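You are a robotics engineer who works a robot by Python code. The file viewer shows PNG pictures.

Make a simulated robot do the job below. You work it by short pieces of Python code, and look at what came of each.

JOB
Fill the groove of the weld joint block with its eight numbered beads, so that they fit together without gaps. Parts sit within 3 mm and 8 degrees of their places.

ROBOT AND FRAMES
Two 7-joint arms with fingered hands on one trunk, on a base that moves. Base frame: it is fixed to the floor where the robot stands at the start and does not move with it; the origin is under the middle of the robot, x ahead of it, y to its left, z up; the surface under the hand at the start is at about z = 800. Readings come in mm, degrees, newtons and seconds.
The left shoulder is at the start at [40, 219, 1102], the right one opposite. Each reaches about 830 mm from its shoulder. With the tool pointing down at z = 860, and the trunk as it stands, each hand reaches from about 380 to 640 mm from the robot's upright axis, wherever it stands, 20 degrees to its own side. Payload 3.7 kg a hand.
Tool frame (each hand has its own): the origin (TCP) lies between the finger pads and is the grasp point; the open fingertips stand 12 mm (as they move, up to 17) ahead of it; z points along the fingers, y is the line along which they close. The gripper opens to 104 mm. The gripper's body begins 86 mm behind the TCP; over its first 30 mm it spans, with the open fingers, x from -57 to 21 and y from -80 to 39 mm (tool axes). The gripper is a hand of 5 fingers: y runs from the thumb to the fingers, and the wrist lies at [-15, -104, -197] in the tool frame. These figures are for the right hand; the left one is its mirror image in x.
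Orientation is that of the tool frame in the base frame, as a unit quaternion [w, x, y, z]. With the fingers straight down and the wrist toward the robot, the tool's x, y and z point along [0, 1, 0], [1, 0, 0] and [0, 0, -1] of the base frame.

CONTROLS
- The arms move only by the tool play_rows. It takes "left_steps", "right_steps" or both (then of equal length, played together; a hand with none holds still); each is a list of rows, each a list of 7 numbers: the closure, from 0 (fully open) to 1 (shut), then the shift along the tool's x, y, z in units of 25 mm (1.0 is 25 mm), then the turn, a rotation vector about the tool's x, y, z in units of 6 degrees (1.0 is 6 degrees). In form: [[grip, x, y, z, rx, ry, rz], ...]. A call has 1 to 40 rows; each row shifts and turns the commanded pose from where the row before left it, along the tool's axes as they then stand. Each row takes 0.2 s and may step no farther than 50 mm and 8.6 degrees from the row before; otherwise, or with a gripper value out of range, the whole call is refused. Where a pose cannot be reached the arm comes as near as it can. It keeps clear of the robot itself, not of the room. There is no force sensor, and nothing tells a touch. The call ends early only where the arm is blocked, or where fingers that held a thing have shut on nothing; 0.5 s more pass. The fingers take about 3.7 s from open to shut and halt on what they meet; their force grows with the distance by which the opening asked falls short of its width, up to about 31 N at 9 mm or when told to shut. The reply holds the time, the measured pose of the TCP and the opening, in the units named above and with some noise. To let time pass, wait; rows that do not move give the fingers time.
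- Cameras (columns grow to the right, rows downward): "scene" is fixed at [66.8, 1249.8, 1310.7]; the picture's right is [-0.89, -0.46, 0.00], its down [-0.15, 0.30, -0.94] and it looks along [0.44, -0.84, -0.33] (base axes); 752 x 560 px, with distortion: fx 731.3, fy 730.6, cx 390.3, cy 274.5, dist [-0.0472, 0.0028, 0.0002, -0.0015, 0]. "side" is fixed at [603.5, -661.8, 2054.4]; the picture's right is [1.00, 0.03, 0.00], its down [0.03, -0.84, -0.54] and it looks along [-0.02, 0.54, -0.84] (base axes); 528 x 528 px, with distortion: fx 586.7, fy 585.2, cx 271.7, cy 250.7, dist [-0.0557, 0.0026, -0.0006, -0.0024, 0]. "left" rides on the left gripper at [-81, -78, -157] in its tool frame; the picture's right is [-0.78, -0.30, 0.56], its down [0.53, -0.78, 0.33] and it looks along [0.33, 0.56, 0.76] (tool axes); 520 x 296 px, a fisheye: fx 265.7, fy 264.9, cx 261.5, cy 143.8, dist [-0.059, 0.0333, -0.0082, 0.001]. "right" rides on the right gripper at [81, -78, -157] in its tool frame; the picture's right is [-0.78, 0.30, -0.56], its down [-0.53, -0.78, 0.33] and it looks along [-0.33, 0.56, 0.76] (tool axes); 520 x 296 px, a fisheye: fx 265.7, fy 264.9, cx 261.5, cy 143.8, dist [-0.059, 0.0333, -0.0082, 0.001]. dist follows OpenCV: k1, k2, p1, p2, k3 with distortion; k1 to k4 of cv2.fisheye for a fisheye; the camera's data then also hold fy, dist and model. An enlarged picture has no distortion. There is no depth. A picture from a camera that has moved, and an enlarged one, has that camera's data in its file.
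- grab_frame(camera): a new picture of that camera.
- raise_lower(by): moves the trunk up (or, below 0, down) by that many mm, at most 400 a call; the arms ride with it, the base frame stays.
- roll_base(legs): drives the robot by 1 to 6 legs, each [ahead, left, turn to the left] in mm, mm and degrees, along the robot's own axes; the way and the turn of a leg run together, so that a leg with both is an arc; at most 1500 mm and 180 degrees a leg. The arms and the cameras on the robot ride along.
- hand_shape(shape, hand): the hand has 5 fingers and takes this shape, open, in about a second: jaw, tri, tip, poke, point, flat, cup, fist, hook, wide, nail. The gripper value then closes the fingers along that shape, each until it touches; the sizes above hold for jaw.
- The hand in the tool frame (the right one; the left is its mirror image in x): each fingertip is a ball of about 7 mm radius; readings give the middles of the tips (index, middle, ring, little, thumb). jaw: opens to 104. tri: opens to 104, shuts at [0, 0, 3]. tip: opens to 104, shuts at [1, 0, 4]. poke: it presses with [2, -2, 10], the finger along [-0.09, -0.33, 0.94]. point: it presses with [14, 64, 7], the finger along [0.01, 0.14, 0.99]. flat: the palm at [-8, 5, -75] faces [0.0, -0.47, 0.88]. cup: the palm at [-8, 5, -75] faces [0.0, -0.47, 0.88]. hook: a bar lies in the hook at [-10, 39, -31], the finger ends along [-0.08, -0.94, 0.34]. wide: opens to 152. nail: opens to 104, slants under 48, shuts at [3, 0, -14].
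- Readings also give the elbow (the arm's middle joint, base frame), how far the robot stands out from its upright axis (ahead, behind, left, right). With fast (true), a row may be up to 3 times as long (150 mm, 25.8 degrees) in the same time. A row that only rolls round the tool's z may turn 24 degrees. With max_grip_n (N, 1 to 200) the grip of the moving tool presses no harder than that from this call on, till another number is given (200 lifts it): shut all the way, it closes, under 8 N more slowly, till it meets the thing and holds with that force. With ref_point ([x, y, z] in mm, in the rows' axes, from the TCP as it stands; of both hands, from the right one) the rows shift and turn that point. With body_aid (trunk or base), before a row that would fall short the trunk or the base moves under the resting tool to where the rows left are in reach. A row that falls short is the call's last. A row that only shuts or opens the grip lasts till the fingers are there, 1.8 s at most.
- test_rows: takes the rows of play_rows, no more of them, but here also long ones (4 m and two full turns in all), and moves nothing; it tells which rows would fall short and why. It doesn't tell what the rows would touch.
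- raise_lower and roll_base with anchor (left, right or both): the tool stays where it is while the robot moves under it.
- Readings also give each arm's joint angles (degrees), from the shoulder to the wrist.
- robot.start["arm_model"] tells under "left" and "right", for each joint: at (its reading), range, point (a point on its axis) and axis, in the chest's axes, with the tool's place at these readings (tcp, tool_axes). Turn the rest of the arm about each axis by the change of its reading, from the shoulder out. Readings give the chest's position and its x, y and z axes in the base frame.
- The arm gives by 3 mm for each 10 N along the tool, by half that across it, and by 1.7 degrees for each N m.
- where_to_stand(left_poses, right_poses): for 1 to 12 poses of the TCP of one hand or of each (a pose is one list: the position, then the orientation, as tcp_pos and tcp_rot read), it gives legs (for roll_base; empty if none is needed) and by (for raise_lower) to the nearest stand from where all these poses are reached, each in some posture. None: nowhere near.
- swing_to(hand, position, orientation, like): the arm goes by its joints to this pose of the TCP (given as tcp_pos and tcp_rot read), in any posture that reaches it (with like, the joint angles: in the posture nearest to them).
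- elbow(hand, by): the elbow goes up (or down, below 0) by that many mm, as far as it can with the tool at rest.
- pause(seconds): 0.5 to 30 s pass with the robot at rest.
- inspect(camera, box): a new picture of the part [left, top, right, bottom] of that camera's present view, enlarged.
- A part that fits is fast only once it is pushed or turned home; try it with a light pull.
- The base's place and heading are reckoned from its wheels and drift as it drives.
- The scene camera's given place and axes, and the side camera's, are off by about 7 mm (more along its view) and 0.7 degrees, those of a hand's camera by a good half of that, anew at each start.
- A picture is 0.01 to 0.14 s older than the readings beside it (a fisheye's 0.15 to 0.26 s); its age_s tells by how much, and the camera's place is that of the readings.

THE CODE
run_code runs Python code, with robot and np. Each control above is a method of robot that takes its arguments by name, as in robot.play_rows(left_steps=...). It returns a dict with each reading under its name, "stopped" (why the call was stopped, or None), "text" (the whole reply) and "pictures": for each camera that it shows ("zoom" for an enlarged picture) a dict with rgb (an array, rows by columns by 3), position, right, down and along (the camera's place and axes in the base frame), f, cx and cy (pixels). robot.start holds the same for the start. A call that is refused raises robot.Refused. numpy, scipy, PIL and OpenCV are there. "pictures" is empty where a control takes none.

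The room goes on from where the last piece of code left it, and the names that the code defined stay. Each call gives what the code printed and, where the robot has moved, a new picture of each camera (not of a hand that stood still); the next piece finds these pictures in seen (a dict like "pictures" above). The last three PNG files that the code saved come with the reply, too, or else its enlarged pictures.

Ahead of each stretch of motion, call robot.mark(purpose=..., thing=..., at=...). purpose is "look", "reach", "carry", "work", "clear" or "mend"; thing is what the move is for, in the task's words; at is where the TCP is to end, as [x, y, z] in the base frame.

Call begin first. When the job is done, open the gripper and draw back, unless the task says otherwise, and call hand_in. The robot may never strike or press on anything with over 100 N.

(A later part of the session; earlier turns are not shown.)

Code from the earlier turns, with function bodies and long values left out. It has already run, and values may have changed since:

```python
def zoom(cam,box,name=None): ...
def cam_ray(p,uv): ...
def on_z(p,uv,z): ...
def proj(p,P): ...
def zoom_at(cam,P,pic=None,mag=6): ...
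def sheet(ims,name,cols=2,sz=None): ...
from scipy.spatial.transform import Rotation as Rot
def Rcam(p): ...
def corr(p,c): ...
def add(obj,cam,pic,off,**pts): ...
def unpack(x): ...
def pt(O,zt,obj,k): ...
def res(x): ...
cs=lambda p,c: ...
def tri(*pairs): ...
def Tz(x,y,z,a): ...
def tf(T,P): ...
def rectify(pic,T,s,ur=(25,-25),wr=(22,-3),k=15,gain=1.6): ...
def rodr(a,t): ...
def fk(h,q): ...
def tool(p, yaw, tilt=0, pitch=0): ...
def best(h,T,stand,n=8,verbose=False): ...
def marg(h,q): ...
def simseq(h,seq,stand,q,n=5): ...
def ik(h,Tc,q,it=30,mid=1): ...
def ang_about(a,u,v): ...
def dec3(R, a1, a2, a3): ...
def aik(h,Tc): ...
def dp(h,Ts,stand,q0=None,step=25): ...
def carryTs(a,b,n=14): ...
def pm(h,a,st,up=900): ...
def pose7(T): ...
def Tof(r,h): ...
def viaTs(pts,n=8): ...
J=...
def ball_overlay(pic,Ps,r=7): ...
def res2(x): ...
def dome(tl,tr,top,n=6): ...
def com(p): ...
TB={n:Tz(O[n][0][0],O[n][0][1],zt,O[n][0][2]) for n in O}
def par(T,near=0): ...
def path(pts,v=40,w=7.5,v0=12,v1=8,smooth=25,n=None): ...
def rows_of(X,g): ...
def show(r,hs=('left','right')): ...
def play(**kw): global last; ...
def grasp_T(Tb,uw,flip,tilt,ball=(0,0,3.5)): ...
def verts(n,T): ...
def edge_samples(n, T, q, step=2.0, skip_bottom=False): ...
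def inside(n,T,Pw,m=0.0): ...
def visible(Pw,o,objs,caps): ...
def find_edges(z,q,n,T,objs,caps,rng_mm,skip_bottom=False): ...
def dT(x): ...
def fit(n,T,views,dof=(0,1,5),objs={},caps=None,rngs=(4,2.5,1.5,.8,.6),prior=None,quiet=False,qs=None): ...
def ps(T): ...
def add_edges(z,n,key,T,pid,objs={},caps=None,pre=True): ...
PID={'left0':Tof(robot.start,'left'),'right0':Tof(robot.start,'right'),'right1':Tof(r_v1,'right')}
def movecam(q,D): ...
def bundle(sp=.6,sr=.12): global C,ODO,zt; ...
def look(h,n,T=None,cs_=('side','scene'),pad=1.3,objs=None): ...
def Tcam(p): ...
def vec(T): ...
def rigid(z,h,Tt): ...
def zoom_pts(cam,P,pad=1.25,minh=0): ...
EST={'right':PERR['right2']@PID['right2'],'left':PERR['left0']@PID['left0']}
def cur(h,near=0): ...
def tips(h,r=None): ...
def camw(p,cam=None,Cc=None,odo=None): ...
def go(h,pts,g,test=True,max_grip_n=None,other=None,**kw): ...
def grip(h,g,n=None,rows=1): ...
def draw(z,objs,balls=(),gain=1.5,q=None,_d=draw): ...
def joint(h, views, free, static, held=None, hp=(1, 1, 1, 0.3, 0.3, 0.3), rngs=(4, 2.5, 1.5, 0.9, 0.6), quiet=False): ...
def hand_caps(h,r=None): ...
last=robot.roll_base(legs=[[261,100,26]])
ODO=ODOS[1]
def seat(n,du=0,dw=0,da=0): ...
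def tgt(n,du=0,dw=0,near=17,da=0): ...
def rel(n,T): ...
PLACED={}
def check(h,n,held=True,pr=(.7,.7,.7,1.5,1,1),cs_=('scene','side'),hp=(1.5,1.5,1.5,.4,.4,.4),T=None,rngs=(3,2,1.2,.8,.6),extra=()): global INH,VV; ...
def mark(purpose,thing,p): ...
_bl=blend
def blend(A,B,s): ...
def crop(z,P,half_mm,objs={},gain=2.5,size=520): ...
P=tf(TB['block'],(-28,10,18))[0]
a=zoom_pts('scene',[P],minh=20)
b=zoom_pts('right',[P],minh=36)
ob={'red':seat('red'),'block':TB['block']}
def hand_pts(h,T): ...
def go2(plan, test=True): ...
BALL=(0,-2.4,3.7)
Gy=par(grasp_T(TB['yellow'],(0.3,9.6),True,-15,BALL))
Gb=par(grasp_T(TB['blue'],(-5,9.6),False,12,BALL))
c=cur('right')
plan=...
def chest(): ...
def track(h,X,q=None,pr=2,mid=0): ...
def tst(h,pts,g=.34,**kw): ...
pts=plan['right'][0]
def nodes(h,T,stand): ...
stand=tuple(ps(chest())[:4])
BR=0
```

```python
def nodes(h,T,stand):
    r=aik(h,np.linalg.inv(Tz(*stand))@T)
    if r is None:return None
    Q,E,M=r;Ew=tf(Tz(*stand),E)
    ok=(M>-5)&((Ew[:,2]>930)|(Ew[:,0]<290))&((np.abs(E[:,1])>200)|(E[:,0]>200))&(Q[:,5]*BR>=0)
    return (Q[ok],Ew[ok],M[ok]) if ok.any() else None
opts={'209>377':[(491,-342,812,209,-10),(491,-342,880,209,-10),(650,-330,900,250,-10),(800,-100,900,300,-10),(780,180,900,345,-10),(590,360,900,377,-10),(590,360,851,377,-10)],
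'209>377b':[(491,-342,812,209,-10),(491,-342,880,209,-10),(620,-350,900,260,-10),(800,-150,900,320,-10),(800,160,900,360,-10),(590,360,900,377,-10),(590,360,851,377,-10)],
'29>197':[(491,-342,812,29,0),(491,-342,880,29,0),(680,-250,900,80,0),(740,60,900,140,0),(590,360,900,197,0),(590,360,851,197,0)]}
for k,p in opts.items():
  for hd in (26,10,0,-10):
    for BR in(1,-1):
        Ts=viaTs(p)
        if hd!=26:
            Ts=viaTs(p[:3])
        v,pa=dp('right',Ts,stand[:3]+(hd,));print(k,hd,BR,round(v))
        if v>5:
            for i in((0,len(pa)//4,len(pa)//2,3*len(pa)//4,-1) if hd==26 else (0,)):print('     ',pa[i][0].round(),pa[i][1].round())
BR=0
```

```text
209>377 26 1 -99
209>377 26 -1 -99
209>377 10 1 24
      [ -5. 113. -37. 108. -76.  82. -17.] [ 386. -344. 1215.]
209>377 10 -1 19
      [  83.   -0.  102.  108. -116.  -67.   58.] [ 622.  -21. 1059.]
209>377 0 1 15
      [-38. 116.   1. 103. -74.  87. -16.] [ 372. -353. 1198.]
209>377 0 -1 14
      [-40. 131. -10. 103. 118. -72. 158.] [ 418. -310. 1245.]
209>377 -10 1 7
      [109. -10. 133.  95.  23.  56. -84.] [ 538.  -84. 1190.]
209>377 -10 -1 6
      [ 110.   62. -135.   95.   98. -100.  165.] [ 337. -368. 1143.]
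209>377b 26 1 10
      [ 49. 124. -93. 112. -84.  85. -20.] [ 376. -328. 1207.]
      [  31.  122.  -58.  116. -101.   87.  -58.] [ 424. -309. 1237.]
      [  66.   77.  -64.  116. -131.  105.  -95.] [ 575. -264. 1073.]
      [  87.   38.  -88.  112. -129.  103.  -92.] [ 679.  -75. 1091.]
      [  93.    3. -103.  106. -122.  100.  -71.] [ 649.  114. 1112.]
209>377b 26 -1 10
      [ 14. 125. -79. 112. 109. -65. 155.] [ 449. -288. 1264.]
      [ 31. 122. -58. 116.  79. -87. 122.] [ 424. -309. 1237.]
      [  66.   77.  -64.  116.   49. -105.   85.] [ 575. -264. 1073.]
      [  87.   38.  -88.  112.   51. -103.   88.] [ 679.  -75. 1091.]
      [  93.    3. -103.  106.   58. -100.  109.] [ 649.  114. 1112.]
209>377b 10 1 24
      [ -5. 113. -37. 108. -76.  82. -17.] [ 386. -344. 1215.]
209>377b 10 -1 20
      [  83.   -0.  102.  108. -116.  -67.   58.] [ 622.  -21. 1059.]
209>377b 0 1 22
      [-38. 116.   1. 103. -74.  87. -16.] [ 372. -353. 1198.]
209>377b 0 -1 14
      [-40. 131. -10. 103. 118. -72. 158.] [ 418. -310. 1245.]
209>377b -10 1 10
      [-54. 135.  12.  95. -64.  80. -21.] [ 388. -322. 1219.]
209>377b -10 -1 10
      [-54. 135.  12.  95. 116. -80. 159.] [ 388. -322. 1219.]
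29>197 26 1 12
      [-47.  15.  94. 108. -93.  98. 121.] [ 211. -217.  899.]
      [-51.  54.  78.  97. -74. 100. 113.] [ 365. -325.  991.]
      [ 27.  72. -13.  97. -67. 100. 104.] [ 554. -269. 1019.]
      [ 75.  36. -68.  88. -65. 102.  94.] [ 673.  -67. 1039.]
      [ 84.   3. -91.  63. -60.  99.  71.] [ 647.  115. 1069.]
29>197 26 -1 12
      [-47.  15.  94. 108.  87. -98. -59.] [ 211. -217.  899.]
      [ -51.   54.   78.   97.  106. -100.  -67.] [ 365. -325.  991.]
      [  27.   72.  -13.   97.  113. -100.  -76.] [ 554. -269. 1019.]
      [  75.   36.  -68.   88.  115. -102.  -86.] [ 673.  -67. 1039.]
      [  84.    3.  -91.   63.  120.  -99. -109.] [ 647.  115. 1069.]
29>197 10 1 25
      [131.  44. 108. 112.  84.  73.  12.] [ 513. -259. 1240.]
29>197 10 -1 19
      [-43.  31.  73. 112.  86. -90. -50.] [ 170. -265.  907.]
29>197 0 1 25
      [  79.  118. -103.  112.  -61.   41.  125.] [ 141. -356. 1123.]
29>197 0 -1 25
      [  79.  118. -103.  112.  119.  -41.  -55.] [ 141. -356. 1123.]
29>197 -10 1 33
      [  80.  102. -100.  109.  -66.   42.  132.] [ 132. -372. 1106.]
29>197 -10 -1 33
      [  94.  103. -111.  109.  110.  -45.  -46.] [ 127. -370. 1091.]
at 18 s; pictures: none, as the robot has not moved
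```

```python
def swing_sim(h,q0,q1,pr=True):
    Ch=chest();lo=1e9;hi=-1e9;dev=0;A=(Ch@fk(h,q0)[0])[:3,3];B=(Ch@fk(h,q1)[0])[:3,3]
    for s in np.linspace(0,1,21):
        T,P,_=fk(h,q0+(q1-q0)*s);T=Ch@T;p,r=hand_pts(h,T);e=tf(Ch,P[3])[0];lo=min(lo,(p[:,2]-r).min());hi=max(hi,(p[:,0]+r).max())
        d=T[:3,3]-A;u=(B-A)/np.linalg.norm(B-A);dev=max(dev,np.linalg.norm(d-u*np.clip(d@u,0,np.linalg.norm(B-A))))
        if pr and round(s*20)%2==0:print(round(s,2),T[:3,3].round(),'cam',p[5].round(),'elb',e.round())
    return round(lo),round(hi),round(dev)
def sol_near(h,p,br,ez):
    global BR;BR=br;Q,E,M=nodes(h,tool(p[:3],*p[3:]),tuple(ps(chest())[:4]));BR=0
    ok=(Q[:,2]<0)&(Q[:,0]>0)&(M>3);i=np.abs(E[ok,2]-ez).argmin();return Q[ok][i]
c=cur('right');up=c+[1,-4,95,0,0,0]
_,q0=track('right',path([c,up]),pr=0);print(q0)
for t in (Gy+[-12,0,95,0,0,0],Gy+[-50,20,110,-10,0,0],np.array([800,90,925,70,-15,0])):
    for ez in(1050,1120):
        q1=sol_near('right',t,-1,ez);print(t,q1.round(),swing_sim('right',q0,q1,pr=ez==1050 and t[0]>860))
print(tst('right',[up],v0=8),tst('right',[up+[0,0,0,0,8,0]],v0=8))
```

```text
[  92.99   -4.17  -90.81   96.92 -119.58  116.13  -84.93]
0.0 [585. 375. 923.] cam [ 470.  475. 1042.] elb [ 628.  148. 1119.]
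0.1 [521. 383. 897.] cam [ 500.  469. 1069.] elb [ 649.  112. 1100.]
0.2 [470. 412. 944.] cam [ 561.  457. 1108.] elb [ 665.   74. 1082.]
0.3 [ 487.  448. 1044.] cam [ 655.  426. 1136.] elb [ 674.   33. 1064.]
0.4 [ 592.  462. 1142.] cam [ 760.  368. 1133.] elb [ 677.  -10. 1049.]
0.5 [ 755.  426. 1188.] cam [ 846.  283. 1096.] elb [ 674.  -53. 1037.]
0.6 [ 913.  337. 1161.] cam [ 889.  187. 1042.] elb [ 666.  -96. 1029.]
0.7 [1009.  221. 1077.] cam [886.  96. 996.] elb [ 652. -138. 1025.]
0.8 [1021.  111.  981.] cam [851.  19. 977.] elb [ 634. -178. 1028.]
0.9 [965.  32. 917.] cam [806. -46. 995.] elb [ 613. -214. 1035.]
1.0 [875. -18. 909.] cam [ 766. -109. 1040.] elb [ 589. -246. 1049.]
[874.41 -16.86 908.89  96.68 -15.     0.  ] [ 56.  71. -43.  79. 106. -76. -74.] (859, 1044, 343)
[874.41 -16.86 908.89  96.68 -15.     0.  ] [ 104.   74. -109.   79.  127.  -61.  -81.] (850, 1039, 325)
[836.41   3.14 923.89  86.68 -15.     0.  ] [ 42.  75. -29.  97.  98. -70. -52.] (859, 991, 316)
[836.41   3.14 923.89  86.68 -15.     0.  ] [ 109.   81. -109.   97.  113.  -55.  -57.] (853, 985, 301)
[800  90 925  70 -15   0] [ 60.  71. -50. 114.  76. -65.  -9.] (860, 897, 279)
[800  90 925  70 -15   0] [ 102.   74. -101.  114.   82.  -51.   -6.] (853, 885, 234)
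(6, 'every row is in reach') (6, 'every row is in reach')
at 18 s; pictures: scene, side
```

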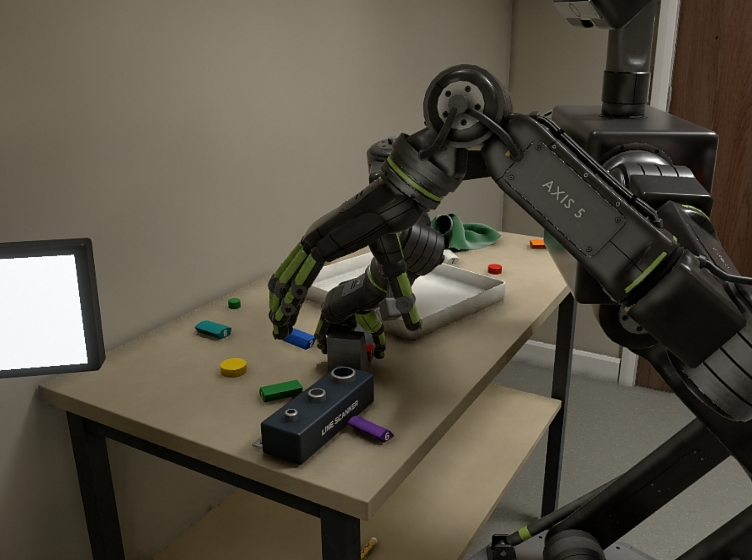

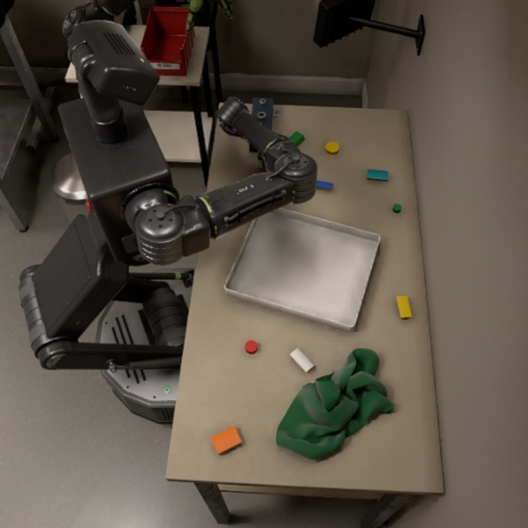

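```python
for A_,B_ in [([690,240,985,45,-15,-15],[770,90,985,68,-15,-15]),([690,260,1010,48,-15,-25],[770,110,1010,68,-15,-25]),([700,260,1000,50,-10,-25],[790,110,1000,72,-15,-25])]:
    pts=[up,np.array(A_,float)]
    m,q0=track('right',path([c]+pts,v0=8,smooth=18),pr=0);print(m,q0.round(),tst('right',pts,v0=8,smooth=18))
    for ez in(1080,1150):
        q1=sol_near('right',B_,-1,ez);print('   ',q1.round(),swing_sim('right',q0,q1,pr=False))
        print('      then',track('right',path([B_,Gy+[-12,0,80,0,0,0],Gy]),q=q1,pr=0))
swing_sim('right',q0,q1)
```

```text
(-0.10281295531449075, 6) [  99.   47.  -89.  135. -134.   83. -115.] (11, 'every row is in reach')
    [ 51.  83. -40. 123.  85. -49.  -9.] (942, 855, 231)
      then ((24.188990231709596, 4), array([ 46.41,  65.95, -44.01,  72.43, 106.13, -66.75, -83.21]))
    [ 149.   83. -143.  123.   89.  -38.   -8.] (927, 847, 182)
      then ((3.383319295785128, 3), array([ 106.35,   66.33, -134.39,   72.44,  149.95,  -46.71, -101.7 ]))
(-0.06376847835603883, 6) [ 101.   48.  -92.  138. -143.   76. -113.] (12, 'every row is in reach')
    [ 39.  84. -28. 124.  88. -39. -12.] (952, 844, 203)
      then ((23.21796059798065, 4), array([ 41.6 ,  63.45, -34.98,  72.43, 101.31, -70.13, -82.32]))
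    [ 133.   87. -126.  124.   92.  -32.  -12.] (943, 837, 164)
      then ((19.11638731025249, 3), array([ 101.61,   67.9 , -126.52,   72.44,  144.57,  -48.12,  -98.72]))
(-0.04663170586898957, 6) [  98.   53.  -91.  136. -143.   67. -114.] (12, 'every row is in reach')
    [ 48.  82. -39. 117.  98. -39. -26.] (951, 878, 198)
      then ((30.093009302501542, 4), array([ 46.23,  65.87, -43.69,  72.43, 105.96, -66.86, -83.18]))
    [ 135.   83. -132.  117.  108.  -28.  -31.] (942, 867, 161)
      then ((15.426759809628152, 3), array([ 103.26,   67.41, -129.19,   72.44,  146.31,  -47.63,  -99.67]))
0.0 [ 700.  260. 1000.] cam [ 536.  218. 1094.] elb [ 655. -154. 1131.]
0.1 [643. 251. 963.] cam [ 545.  212. 1124.] elb [ 646. -171. 1140.]
0.2 [587. 252. 972.] cam [ 579.  206. 1159.] elb [ 636. -187. 1147.]
0.3 [ 559.  264. 1018.] cam [ 635.  191. 1181.] elb [ 625. -202. 1153.]
0.4 [ 576.  277. 1082.] cam [ 698.  162. 1178.] elb [ 614. -217. 1156.]
0.5 [ 634.  277. 1137.] cam [ 747.  121. 1150.] elb [ 602. -232. 1157.]
0.6 [ 716.  254. 1161.] cam [ 767.   76. 1107.] elb [ 590. -246. 1156.]
0.7 [ 791.  212. 1145.] cam [ 753.   40. 1064.] elb [ 578. -258. 1152.]
0.8 [ 834.  163. 1097.] cam [ 716.   21. 1042.] elb [ 565. -270. 1147.]
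0.9 [ 832.  126. 1039.] cam [ 674.   15. 1049.] elb [ 554. -281. 1139.]
1.0 [ 790.  110. 1000.] cam [ 646.   12. 1085.] elb [ 542. -290. 1130.]
at 18 s; pictures: scene, side
```

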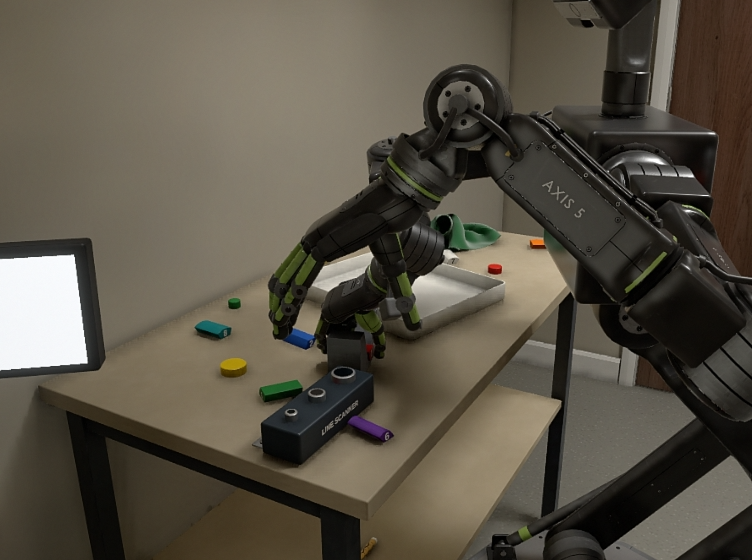

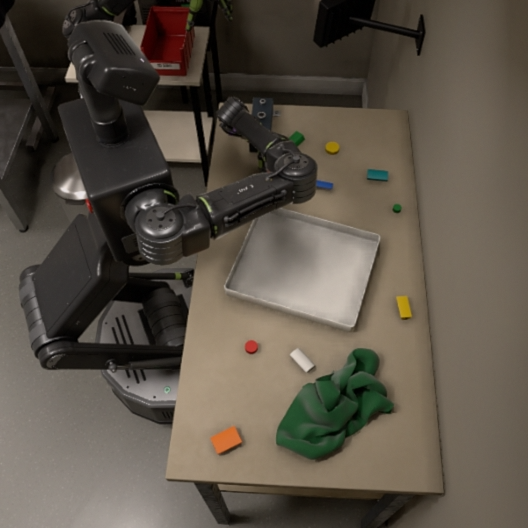

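```python
EST['right']=Tz(0,0,-2,0)@EST['right']
c=cur('right');up=c+[1,-4,95,0,0,0]
A_=np.array([730,220,1000,56,-12,-25.]);B_=np.array([790,110,1000,72,-15,-25.])
mark('clear','bead 1',A_)
go('right',[up,A_],0.34,v0=7,smooth=16,v1=16)
q0=np.array(last['right_joint angles'])
for ez in(1090,1110,1130):
    q1=sol_near('right',B_,-1,ez);print('   ',q1.round(),swing_sim('right',q0,q1,pr=False))
P=verts('block',TB['block']);VV=[zoom_pts(c_,P,1.1) for c_ in('scene','side')]
sheet([draw(z,{'block':TB['block'],'red':seat('red')}) for z in VV]+[draw(z,{}) for z in VV],'a.png')
```

```text
t 22.0 stopped None chest [235.9, 156.6, 1101.2] [236.1, 155.0, 25.1]
right [733.   217.4  999.    54.98 -12.03 -25.31] w 71.0 tips [0.7, 40.9, 3.7] [0.2, -41.9, 2.7] q [107.7, 64.9, -102.8, 134.1, -138.4, 49.2, -125.2] elb [618.3, -216.8, 1146.0]
["right joints allow a turn about the tool's z of: [330.0, -20.0]"]
right rows 12 reading-target (tool axes) [ 0.21 -3.34 -0.61 -0.25 -0.16  0.29]
    [ 73.  84. -66. 117. 100. -35. -26.] (956, 883, 185)
    [105.  84. -99. 117. 103. -32. -28.] (955, 880, 174)
    [ 132.   83. -129.  117.  107.  -28.  -30.] (954, 878, 164)
at 22 s; pictures: scene, right, side, a.png
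```

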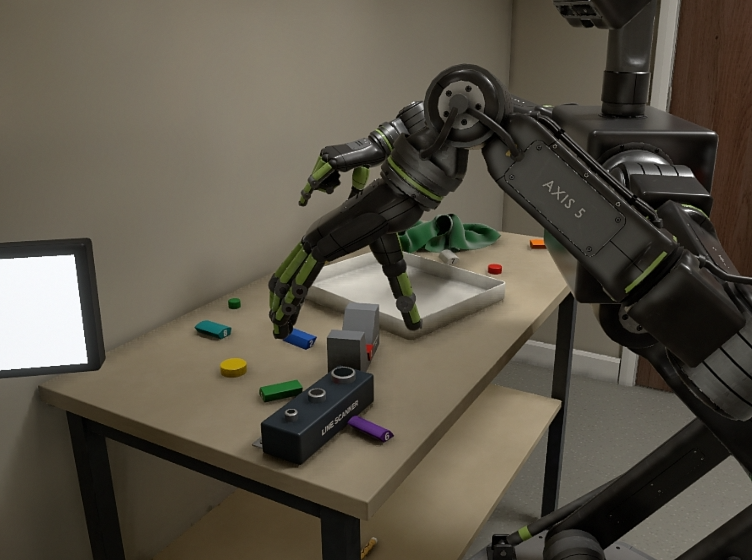

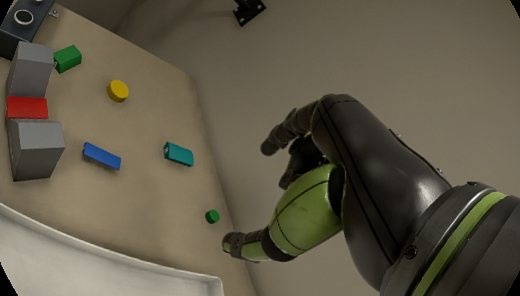

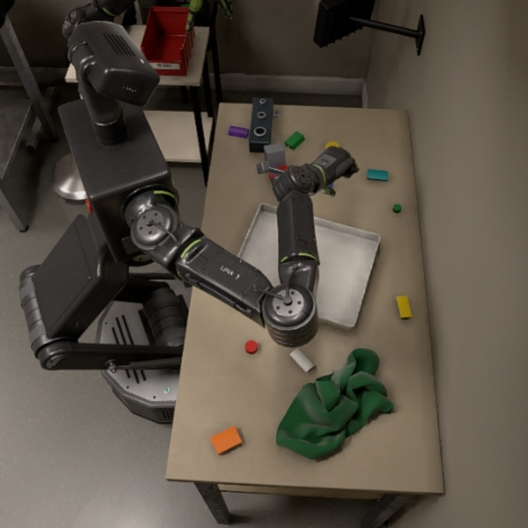

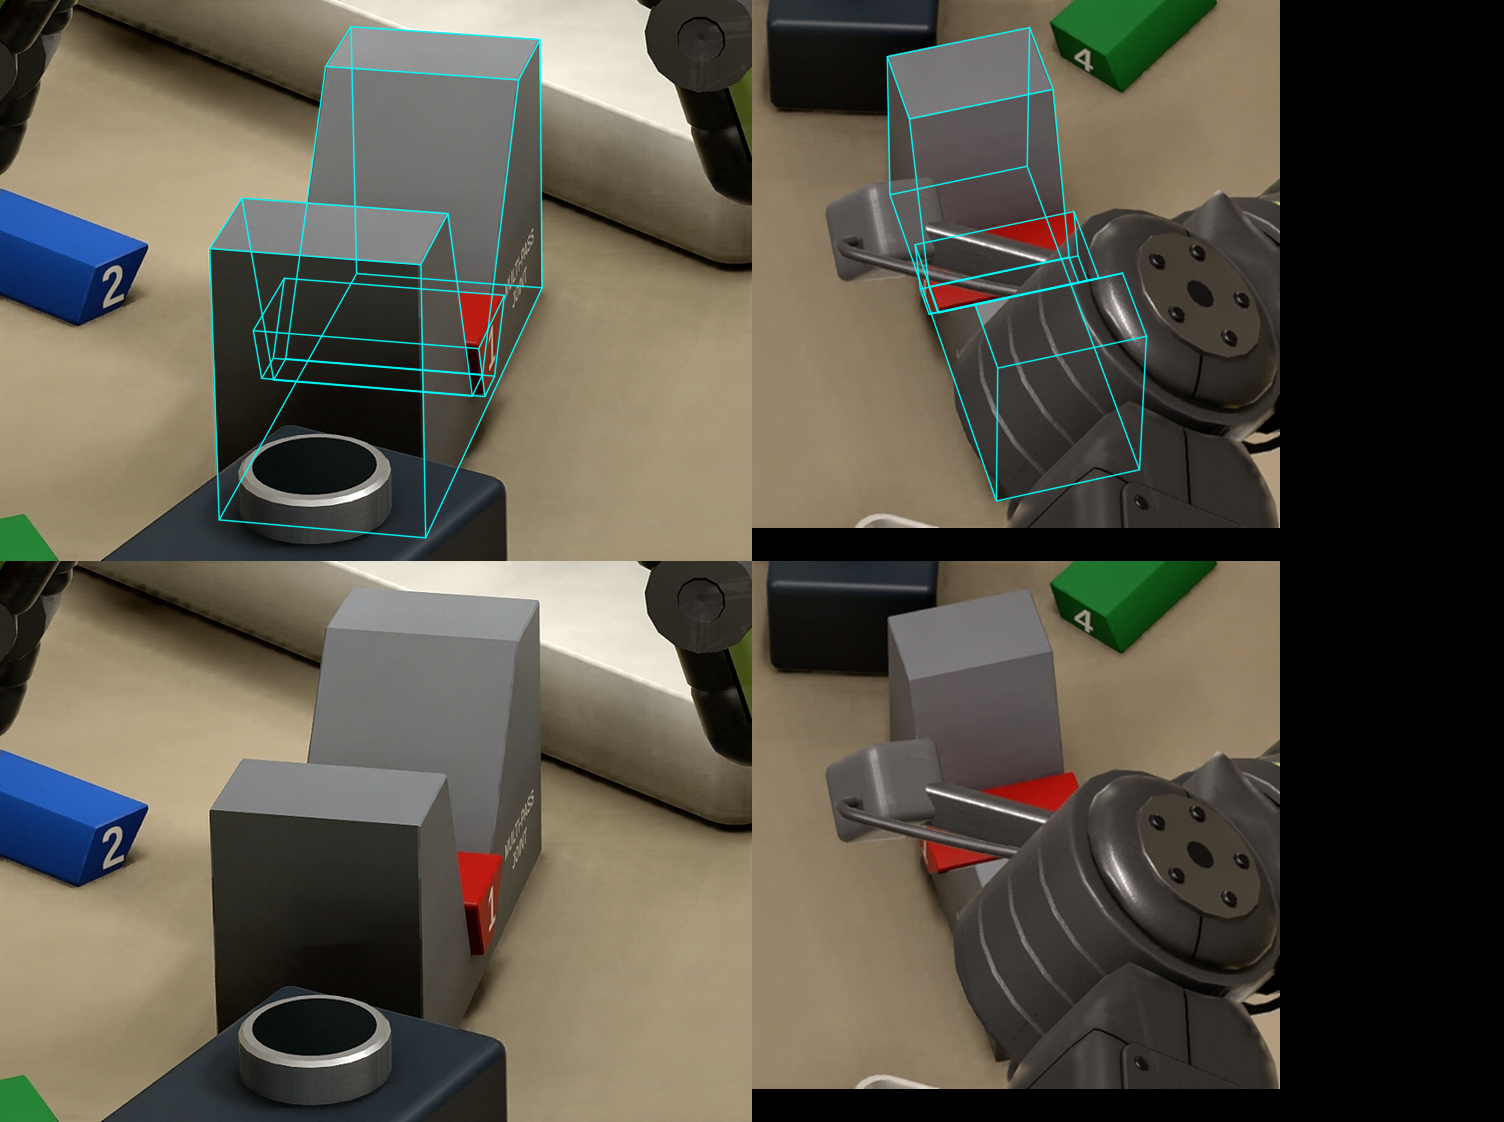

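```python
PLACED['red']=seat('red',0,.5)
st={n:TB[n] for n in('block','green','blue','teal')};st['red']=PLACED['red']
VR={n:zoom_pts('right',verts(n,st[n]),1.15 if n=='block' else 1.6) for n in st}
joint('right',list(VR.values()),{},st,hp=(3,3,3,.5,.5,.5),rngs=(6,4,2.5,1.5,.9,.6))
PID['right4']=Tof(last,'right');E4=EST['right'].copy();VR4=VR
for n,z in VR.items():
    if n!='red':add_edges(z,n,n,TB[n],'right4',objs=st,pre=False)
sheet([draw(z,st) for z in VR.values()],'a.png',cols=3)
q1=sol_near('right',B_,-1,1110)
p7=pose7(np.linalg.inv(ODO)@tool(B_[:3],*B_[3:]))
mark('reach','bead 3',Gy)
try:
    last=robot.swing_to(hand='right',position=p7[:3],orientation=p7[3:],like=q1.tolist());show(last);EST['right']=ODO@Tof(last,'right')
except robot.Refused as e:print('refused',e)
```

```text
hand [ 1.62  0.79  1.02 -0.06 -0.2   0.07] sd [0.14 0.2  0.21 0.05 0.03 0.03]
[('right', 'block', 251), ('right', 'green', 163), ('right', 'red', 138), ('right', 'block', 39), ('right', 'green', 142), ('right', 'red', 18), ('right', 'blue', 118), ('right', 'teal', 156), ('right', 'block', 169), ('right', 'green', 84), ('right', 'red', 138)]
t 27.9 stopped None chest [236.2, 156.7, 1101.5] [236.1, 155.0, 25.2]
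left [ 390.5   718.7  1045.8    25.16    0.04    0.16] w 103.5 tips [-6.6, 57.8, 3.3] [0.0, -58.9, 2.3] q [2.7, 80.6, 34.7, 114.5, 82.9, -93.2, 19.0] elb [61.6, 664.7, 1057.7]
right [793.2  109.   999.3   71.12 -15.02 -24.9 ] w 71.0 tips [0.7, 40.9, 3.7] [0.2, -41.9, 2.7] q [109.0, 84.5, -103.8, 116.9, 103.9, -31.3, -28.1] elb [542.4, -289.6, 1114.2]
at 28 s; pictures: scene, right, side, a.png
```

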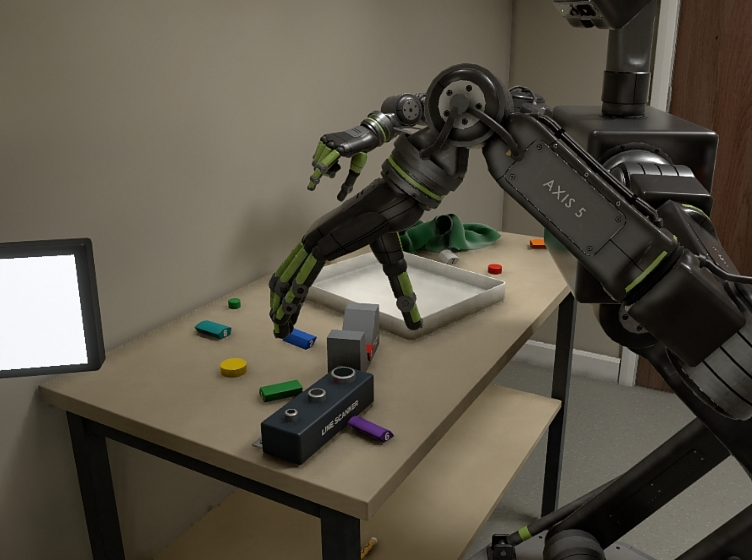

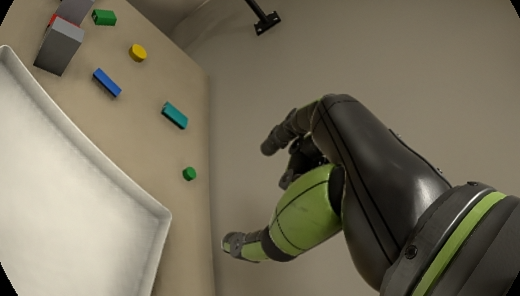

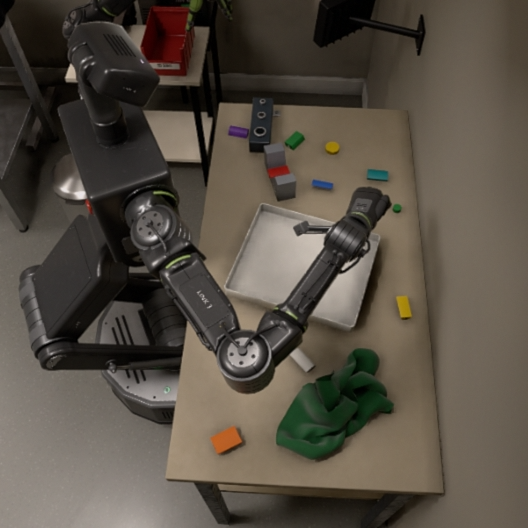

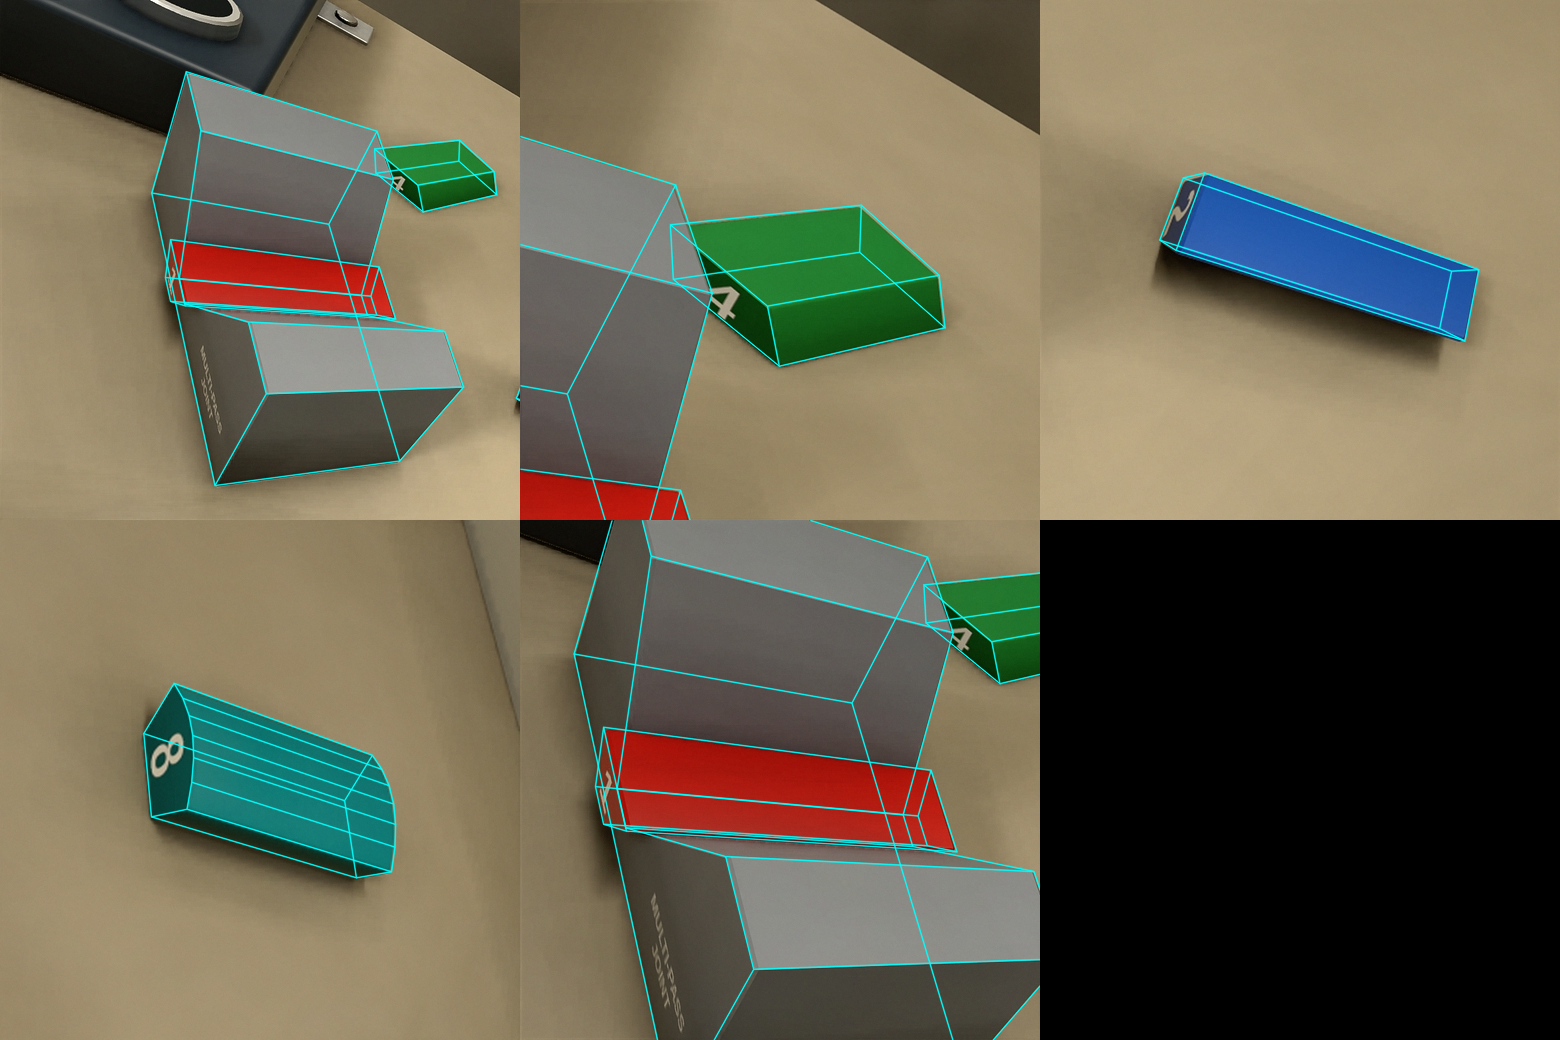

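```python
def place_for(n,G,near=17): return par(seat(n)@np.linalg.inv(TB[n])@tool(G[:3],*G[3:]),near)
dz=lambda z:np.array([0,0,z,0,0,0.])
Pb=place_for('blue',Gb);Py=place_for('yellow',Gy);print(Pb,Py)
EST['left']=ODO@Tof(last,'left')
Lp=[Gb+[-30,60,125,6,0,0],Gb+dz(85),Gb+dz(26)]
Rp=[Gy+[-12,5,85,0,0,-3],Gy+dz(28)]
print(tst('left',Lp+[Gb,Gb+dz(80),Pb+dz(60),Pb],smooth=5))
print(tst('right',Rp+[Gy,Gy+dz(80),Py+dz(65),Py],smooth=5))
track('left',path([cur('left')]+Lp+[Gb,Gb+dz(80),Pb+dz(60),Pb],smooth=5),pr=3)
track('right',path([cur('right')]+Rp+[Gy,Gy+dz(80),Py+dz(65),Py],smooth=5),pr=3)
```

```text
[588.76 362.78 840.94  16.99  12.    -0.  ] [582.17 384.32 840.89  16.99 -15.     0.  ]
(26, 'every row is in reach')
(26, 'every row is in reach')
1 [ 390.  704. 1042.   25.    0.    0.] [  2.  82.  32. 116.  84. -90.  20.] [  50.  655. 1071.] 0.0
4 [ 452.  639. 1020.   18.    3.    0.] [ -7. 103.  24. 123.  88. -66.  32.] [  63.  651. 1179.] 0.0
7 [530. 558. 991.   9.   6.   0.] [-28. 128.  33. 124.  84. -47.  49.] [ 164.  631. 1274.] 0.0
10 [609. 476. 963.   1.   9.   0.] [-42. 148.  42. 118.  77. -41.  61.] [ 282.  589. 1298.] 0.0
13 [681. 392. 928.  -8.  12.  -0.] [-53. 166.  48. 105.  75. -39.  63.] [ 376.  531. 1280.] 0.0
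16 [703. 348. 838. -12.  12.  -0.] [-67. 175.  47.  98.  59. -37.  74.] [ 432.  506. 1217.] 0.0
19 [685. 350. 895.  -8.  12.  -0.] [-57. 173.  50. 104.  68. -41.  74.] [ 407.  505. 1262.] 0.0
22 [604. 361. 900.  13.  12.  -0.] [-52. 172.  51. 120.  68. -59. 101.] [ 391.  501. 1287.] 0.0
25 [589. 363. 852.  17.  12.  -0.] [-58. 175.  48. 121.  61. -62. 112.] [ 416.  494. 1259.] 0.0
26 [589. 363. 841.  17.  12.  -0.] [-60. 176.  47. 121.  59. -62. 114.] [ 421.  493. 1251.] 0.0
1 [797.  99. 990.  74. -15. -23.] [ 108.   84. -104.  114.  109.  -33.  -35.] [ 546. -291. 1113.] 0.0
4 [842.  35. 938.  87. -15. -11.] [ 103.   80. -104.   94.  127.  -50.  -68.] [ 566. -276. 1114.] 0.0
7 [885. -16. 849.  97. -15.  -0.] [  94.   71. -107.   75.  131.  -55.  -89.] [ 600. -244. 1104.] 0.0
10 [877.  -5. 894.  94. -15.   0.] [ 101.   73. -107.   80.  125.  -57.  -78.] [ 592. -252. 1117.] 0.0
13 [805.  90. 897.  75. -15.   0.] [ 109.   72. -115.  110.   87.  -43.  -15.] [ 592. -250. 1131.] 0.0
16 [733. 185. 900.  57. -15.   0.] [ 108.   54. -113.  125.   56.  -59.   47.] [ 645. -169. 1155.] 0.0
19 [661. 280. 903.  38. -15.   0.] [ 105.   26. -107.  121.   58.  -84.   83.] [ 673.  -14. 1172.] 0.0
22 [593. 370. 905.  20. -15.   0.] [ 102.   -1. -101.  101.   68. -100.  102.] [ 633.  126. 1164.] 0.0
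25 [582. 384. 852.  17. -15.   0.] [  96.   -6. -106.   96.   65.  -99.  107.] [ 622.  152. 1131.] 0.0
26 [582. 384. 841.  17. -15.   0.] [  95.   -6. -107.   96.   64.  -98.  107.] [ 622.  153. 1125.] 0.0
at 28 s; pictures: scene, side
```

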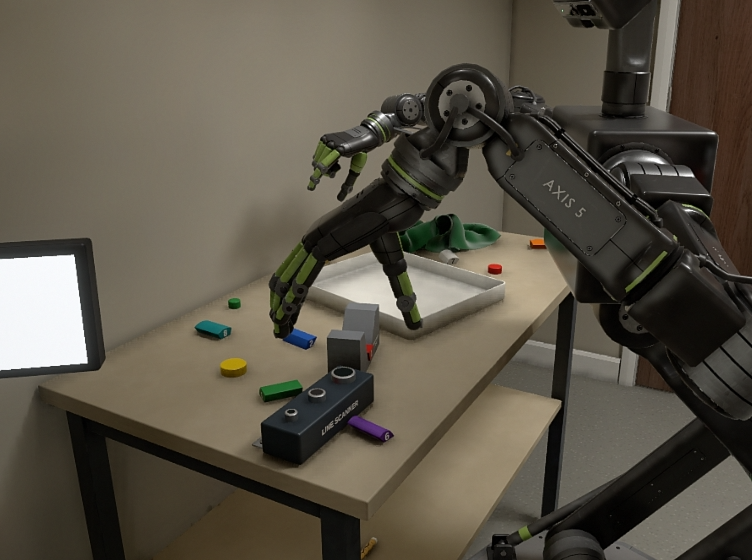

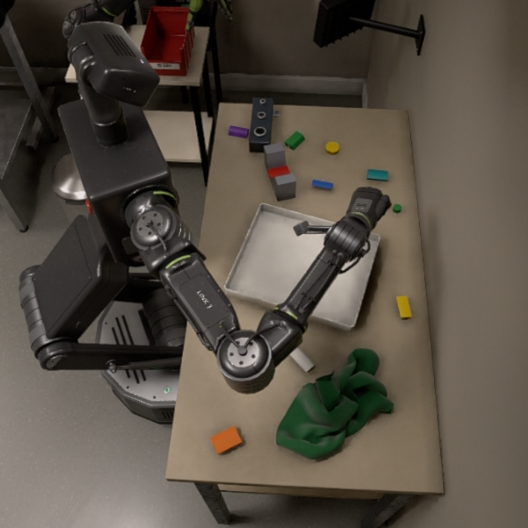

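```python
q0=np.array(last['left_joint angles'])
for t in (Gb+[-10,20,130,3,0,0],):
    for ez in(1100,1150):
        q1=sol_near('left',t,-1,ez);print(q1.round(),swing_sim('left',q0,q1))
```

```text
0.0 [ 381.  713. 1048.] cam [ 346.  606. 1205.] elb [  51.  654. 1063.]
0.1 [ 404.  708. 1014.] cam [ 366.  616. 1180.] elb [  67.  654. 1032.]
0.2 [438. 691. 984.] cam [ 394.  616. 1156.] elb [  93.  655. 1005.]
0.3 [480. 664. 962.] cam [ 430.  602. 1138.] elb [127. 655. 986.]
0.4 [524. 626. 948.] cam [ 470.  574. 1126.] elb [166. 654. 974.]
0.5 [568. 581. 942.] cam [ 509.  535. 1120.] elb [210. 650. 973.]
0.6 [607. 531. 941.] cam [ 543.  485. 1117.] elb [255. 645. 981.]
0.7 [638. 480. 943.] cam [ 569.  428. 1115.] elb [299. 635. 999.]
0.8 [662. 432. 945.] cam [ 586.  369. 1110.] elb [ 339.  622. 1026.]
0.9 [680. 394. 945.] cam [ 595.  315. 1099.] elb [ 374.  605. 1060.]
1.0 [693. 368. 944.] cam [ 598.  270. 1080.] elb [ 401.  583. 1099.]
[ 89.  22. -82. 102.  57. -79.  42.] (924, 753, 79)
0.0 [ 381.  713. 1048.] cam [ 346.  606. 1205.] elb [  51.  654. 1063.]
0.1 [ 409.  704. 1015.] cam [ 368.  615. 1181.] elb [  68.  655. 1033.]
0.2 [448. 684. 988.] cam [ 399.  612. 1160.] elb [  96.  656. 1007.]
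0.3 [493. 651. 969.] cam [ 437.  595. 1145.] elb [132. 657. 990.]
0.4 [541. 608. 959.] cam [ 478.  564. 1136.] elb [174. 657. 982.]
0.5 [585. 557. 955.] cam [ 517.  520. 1132.] elb [220. 654. 986.]
0.6 [621. 503. 956.] cam [ 549.  466. 1131.] elb [ 265.  649. 1000.]
0.7 [649. 451. 956.] cam [ 573.  408. 1129.] elb [ 308.  640. 1025.]
0.8 [668. 407. 954.] cam [ 587.  351. 1120.] elb [ 345.  626. 1059.]
0.9 [682. 378. 949.] cam [ 594.  303. 1104.] elb [ 376.  607. 1100.]
1.0 [693. 368. 944.] cam [ 598.  270. 1080.] elb [ 397.  583. 1146.]
[ 98.  22. -93. 102.  63. -70.  47.] (929, 753, 68)
at 28 s; pictures: none, as the robot has not moved
```

```python
def swing(h,p,q1):
    global last
    p7=pose7(np.linalg.inv(ODO)@tool(p[:3],*p[3:]))
    last=robot.swing_to(hand=h,position=p7[:3],orientation=p7[3:],like=[float(v) for v in q1]);show(last,[h]);EST[h]=_bl(tool(p[:3],*p[3:]),ODO@Tof(last,h),.5)
mark('reach','bead 2',Gb)
last=robot.hand_shape(shape='tip',hand='left');print(last['left_fingertips'])
t=Gb+[-10,20,130,3,0,0]
swing('left',t,sol_near('left',t,-1,1160))
if not last['stopped'] and np.linalg.norm(cur('left')[:3]-t[:3])<8:
    go2({'left':([Gb+dz(75),Gb+dz(26)],0.33,0,dict(smooth=12,v=30)),'right':(Rp,0.34,0,dict(smooth=15))})
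    V=look('left','blue',objs={'blue':TB['blue'],'block':TB['block']})
```

```text
[[0.2, 57.7, 2.1], [9.1, -4.6, -42.4], [25.5, -8.0, -50.9], [35.8, -10.2, -56.4], [0.0, -58.9, 2.3]]
t 34.0 stopped None chest [239.0, 155.6, 1101.8] [236.1, 155.0, 25.1]
left [700.6  368.   943.3  -10.04  12.14   0.01] w 97.6 tips [0.2, 57.7, 2.1] [0.2, -59.9, 2.0] q [99.7, 22.0, -94.4, 102.4, 63.3, -69.6, 48.0] elb [402.6, 590.9, 1152.3]
rows 10 hand gap 171 every row is in reach
t 37.8 stopped None chest [239.2, 154.0, 1102.5] [236.1, 155.0, 25.2]
left [709.3  348.3  841.9  -13.07  11.83   0.13] w 68.6 tips [-0.5, 42.0, 4.4] [0.0, -42.8, 3.2] q [88.9, 18.3, -100.6, 99.2, 50.4, -62.0, 51.6] elb [422.2, 578.4, 1092.5]
right [889.4  -18.5  844.2   96.22 -15.09  -0.22] w 71.0 tips [0.7, 40.9, 3.7] [0.2, -41.9, 2.7] q [92.1, 71.4, -105.3, 74.4, 130.7, -55.0, -89.2] elb [597.1, -242.9, 1101.4]
["left joints allow a turn about the tool's z of: [120.0, -130.0]", "right joints allow a turn about the tool's z of: [40.0, -110.0]"]
left reading-target [ 0.17 -0.39 -2.11  0.13 -0.16  0.01]
right reading-target [-1.53  0.05 -2.05 -0.28 -0.08 -0.21]
at 38 s; pictures: scene, right, left, side, a.png
```

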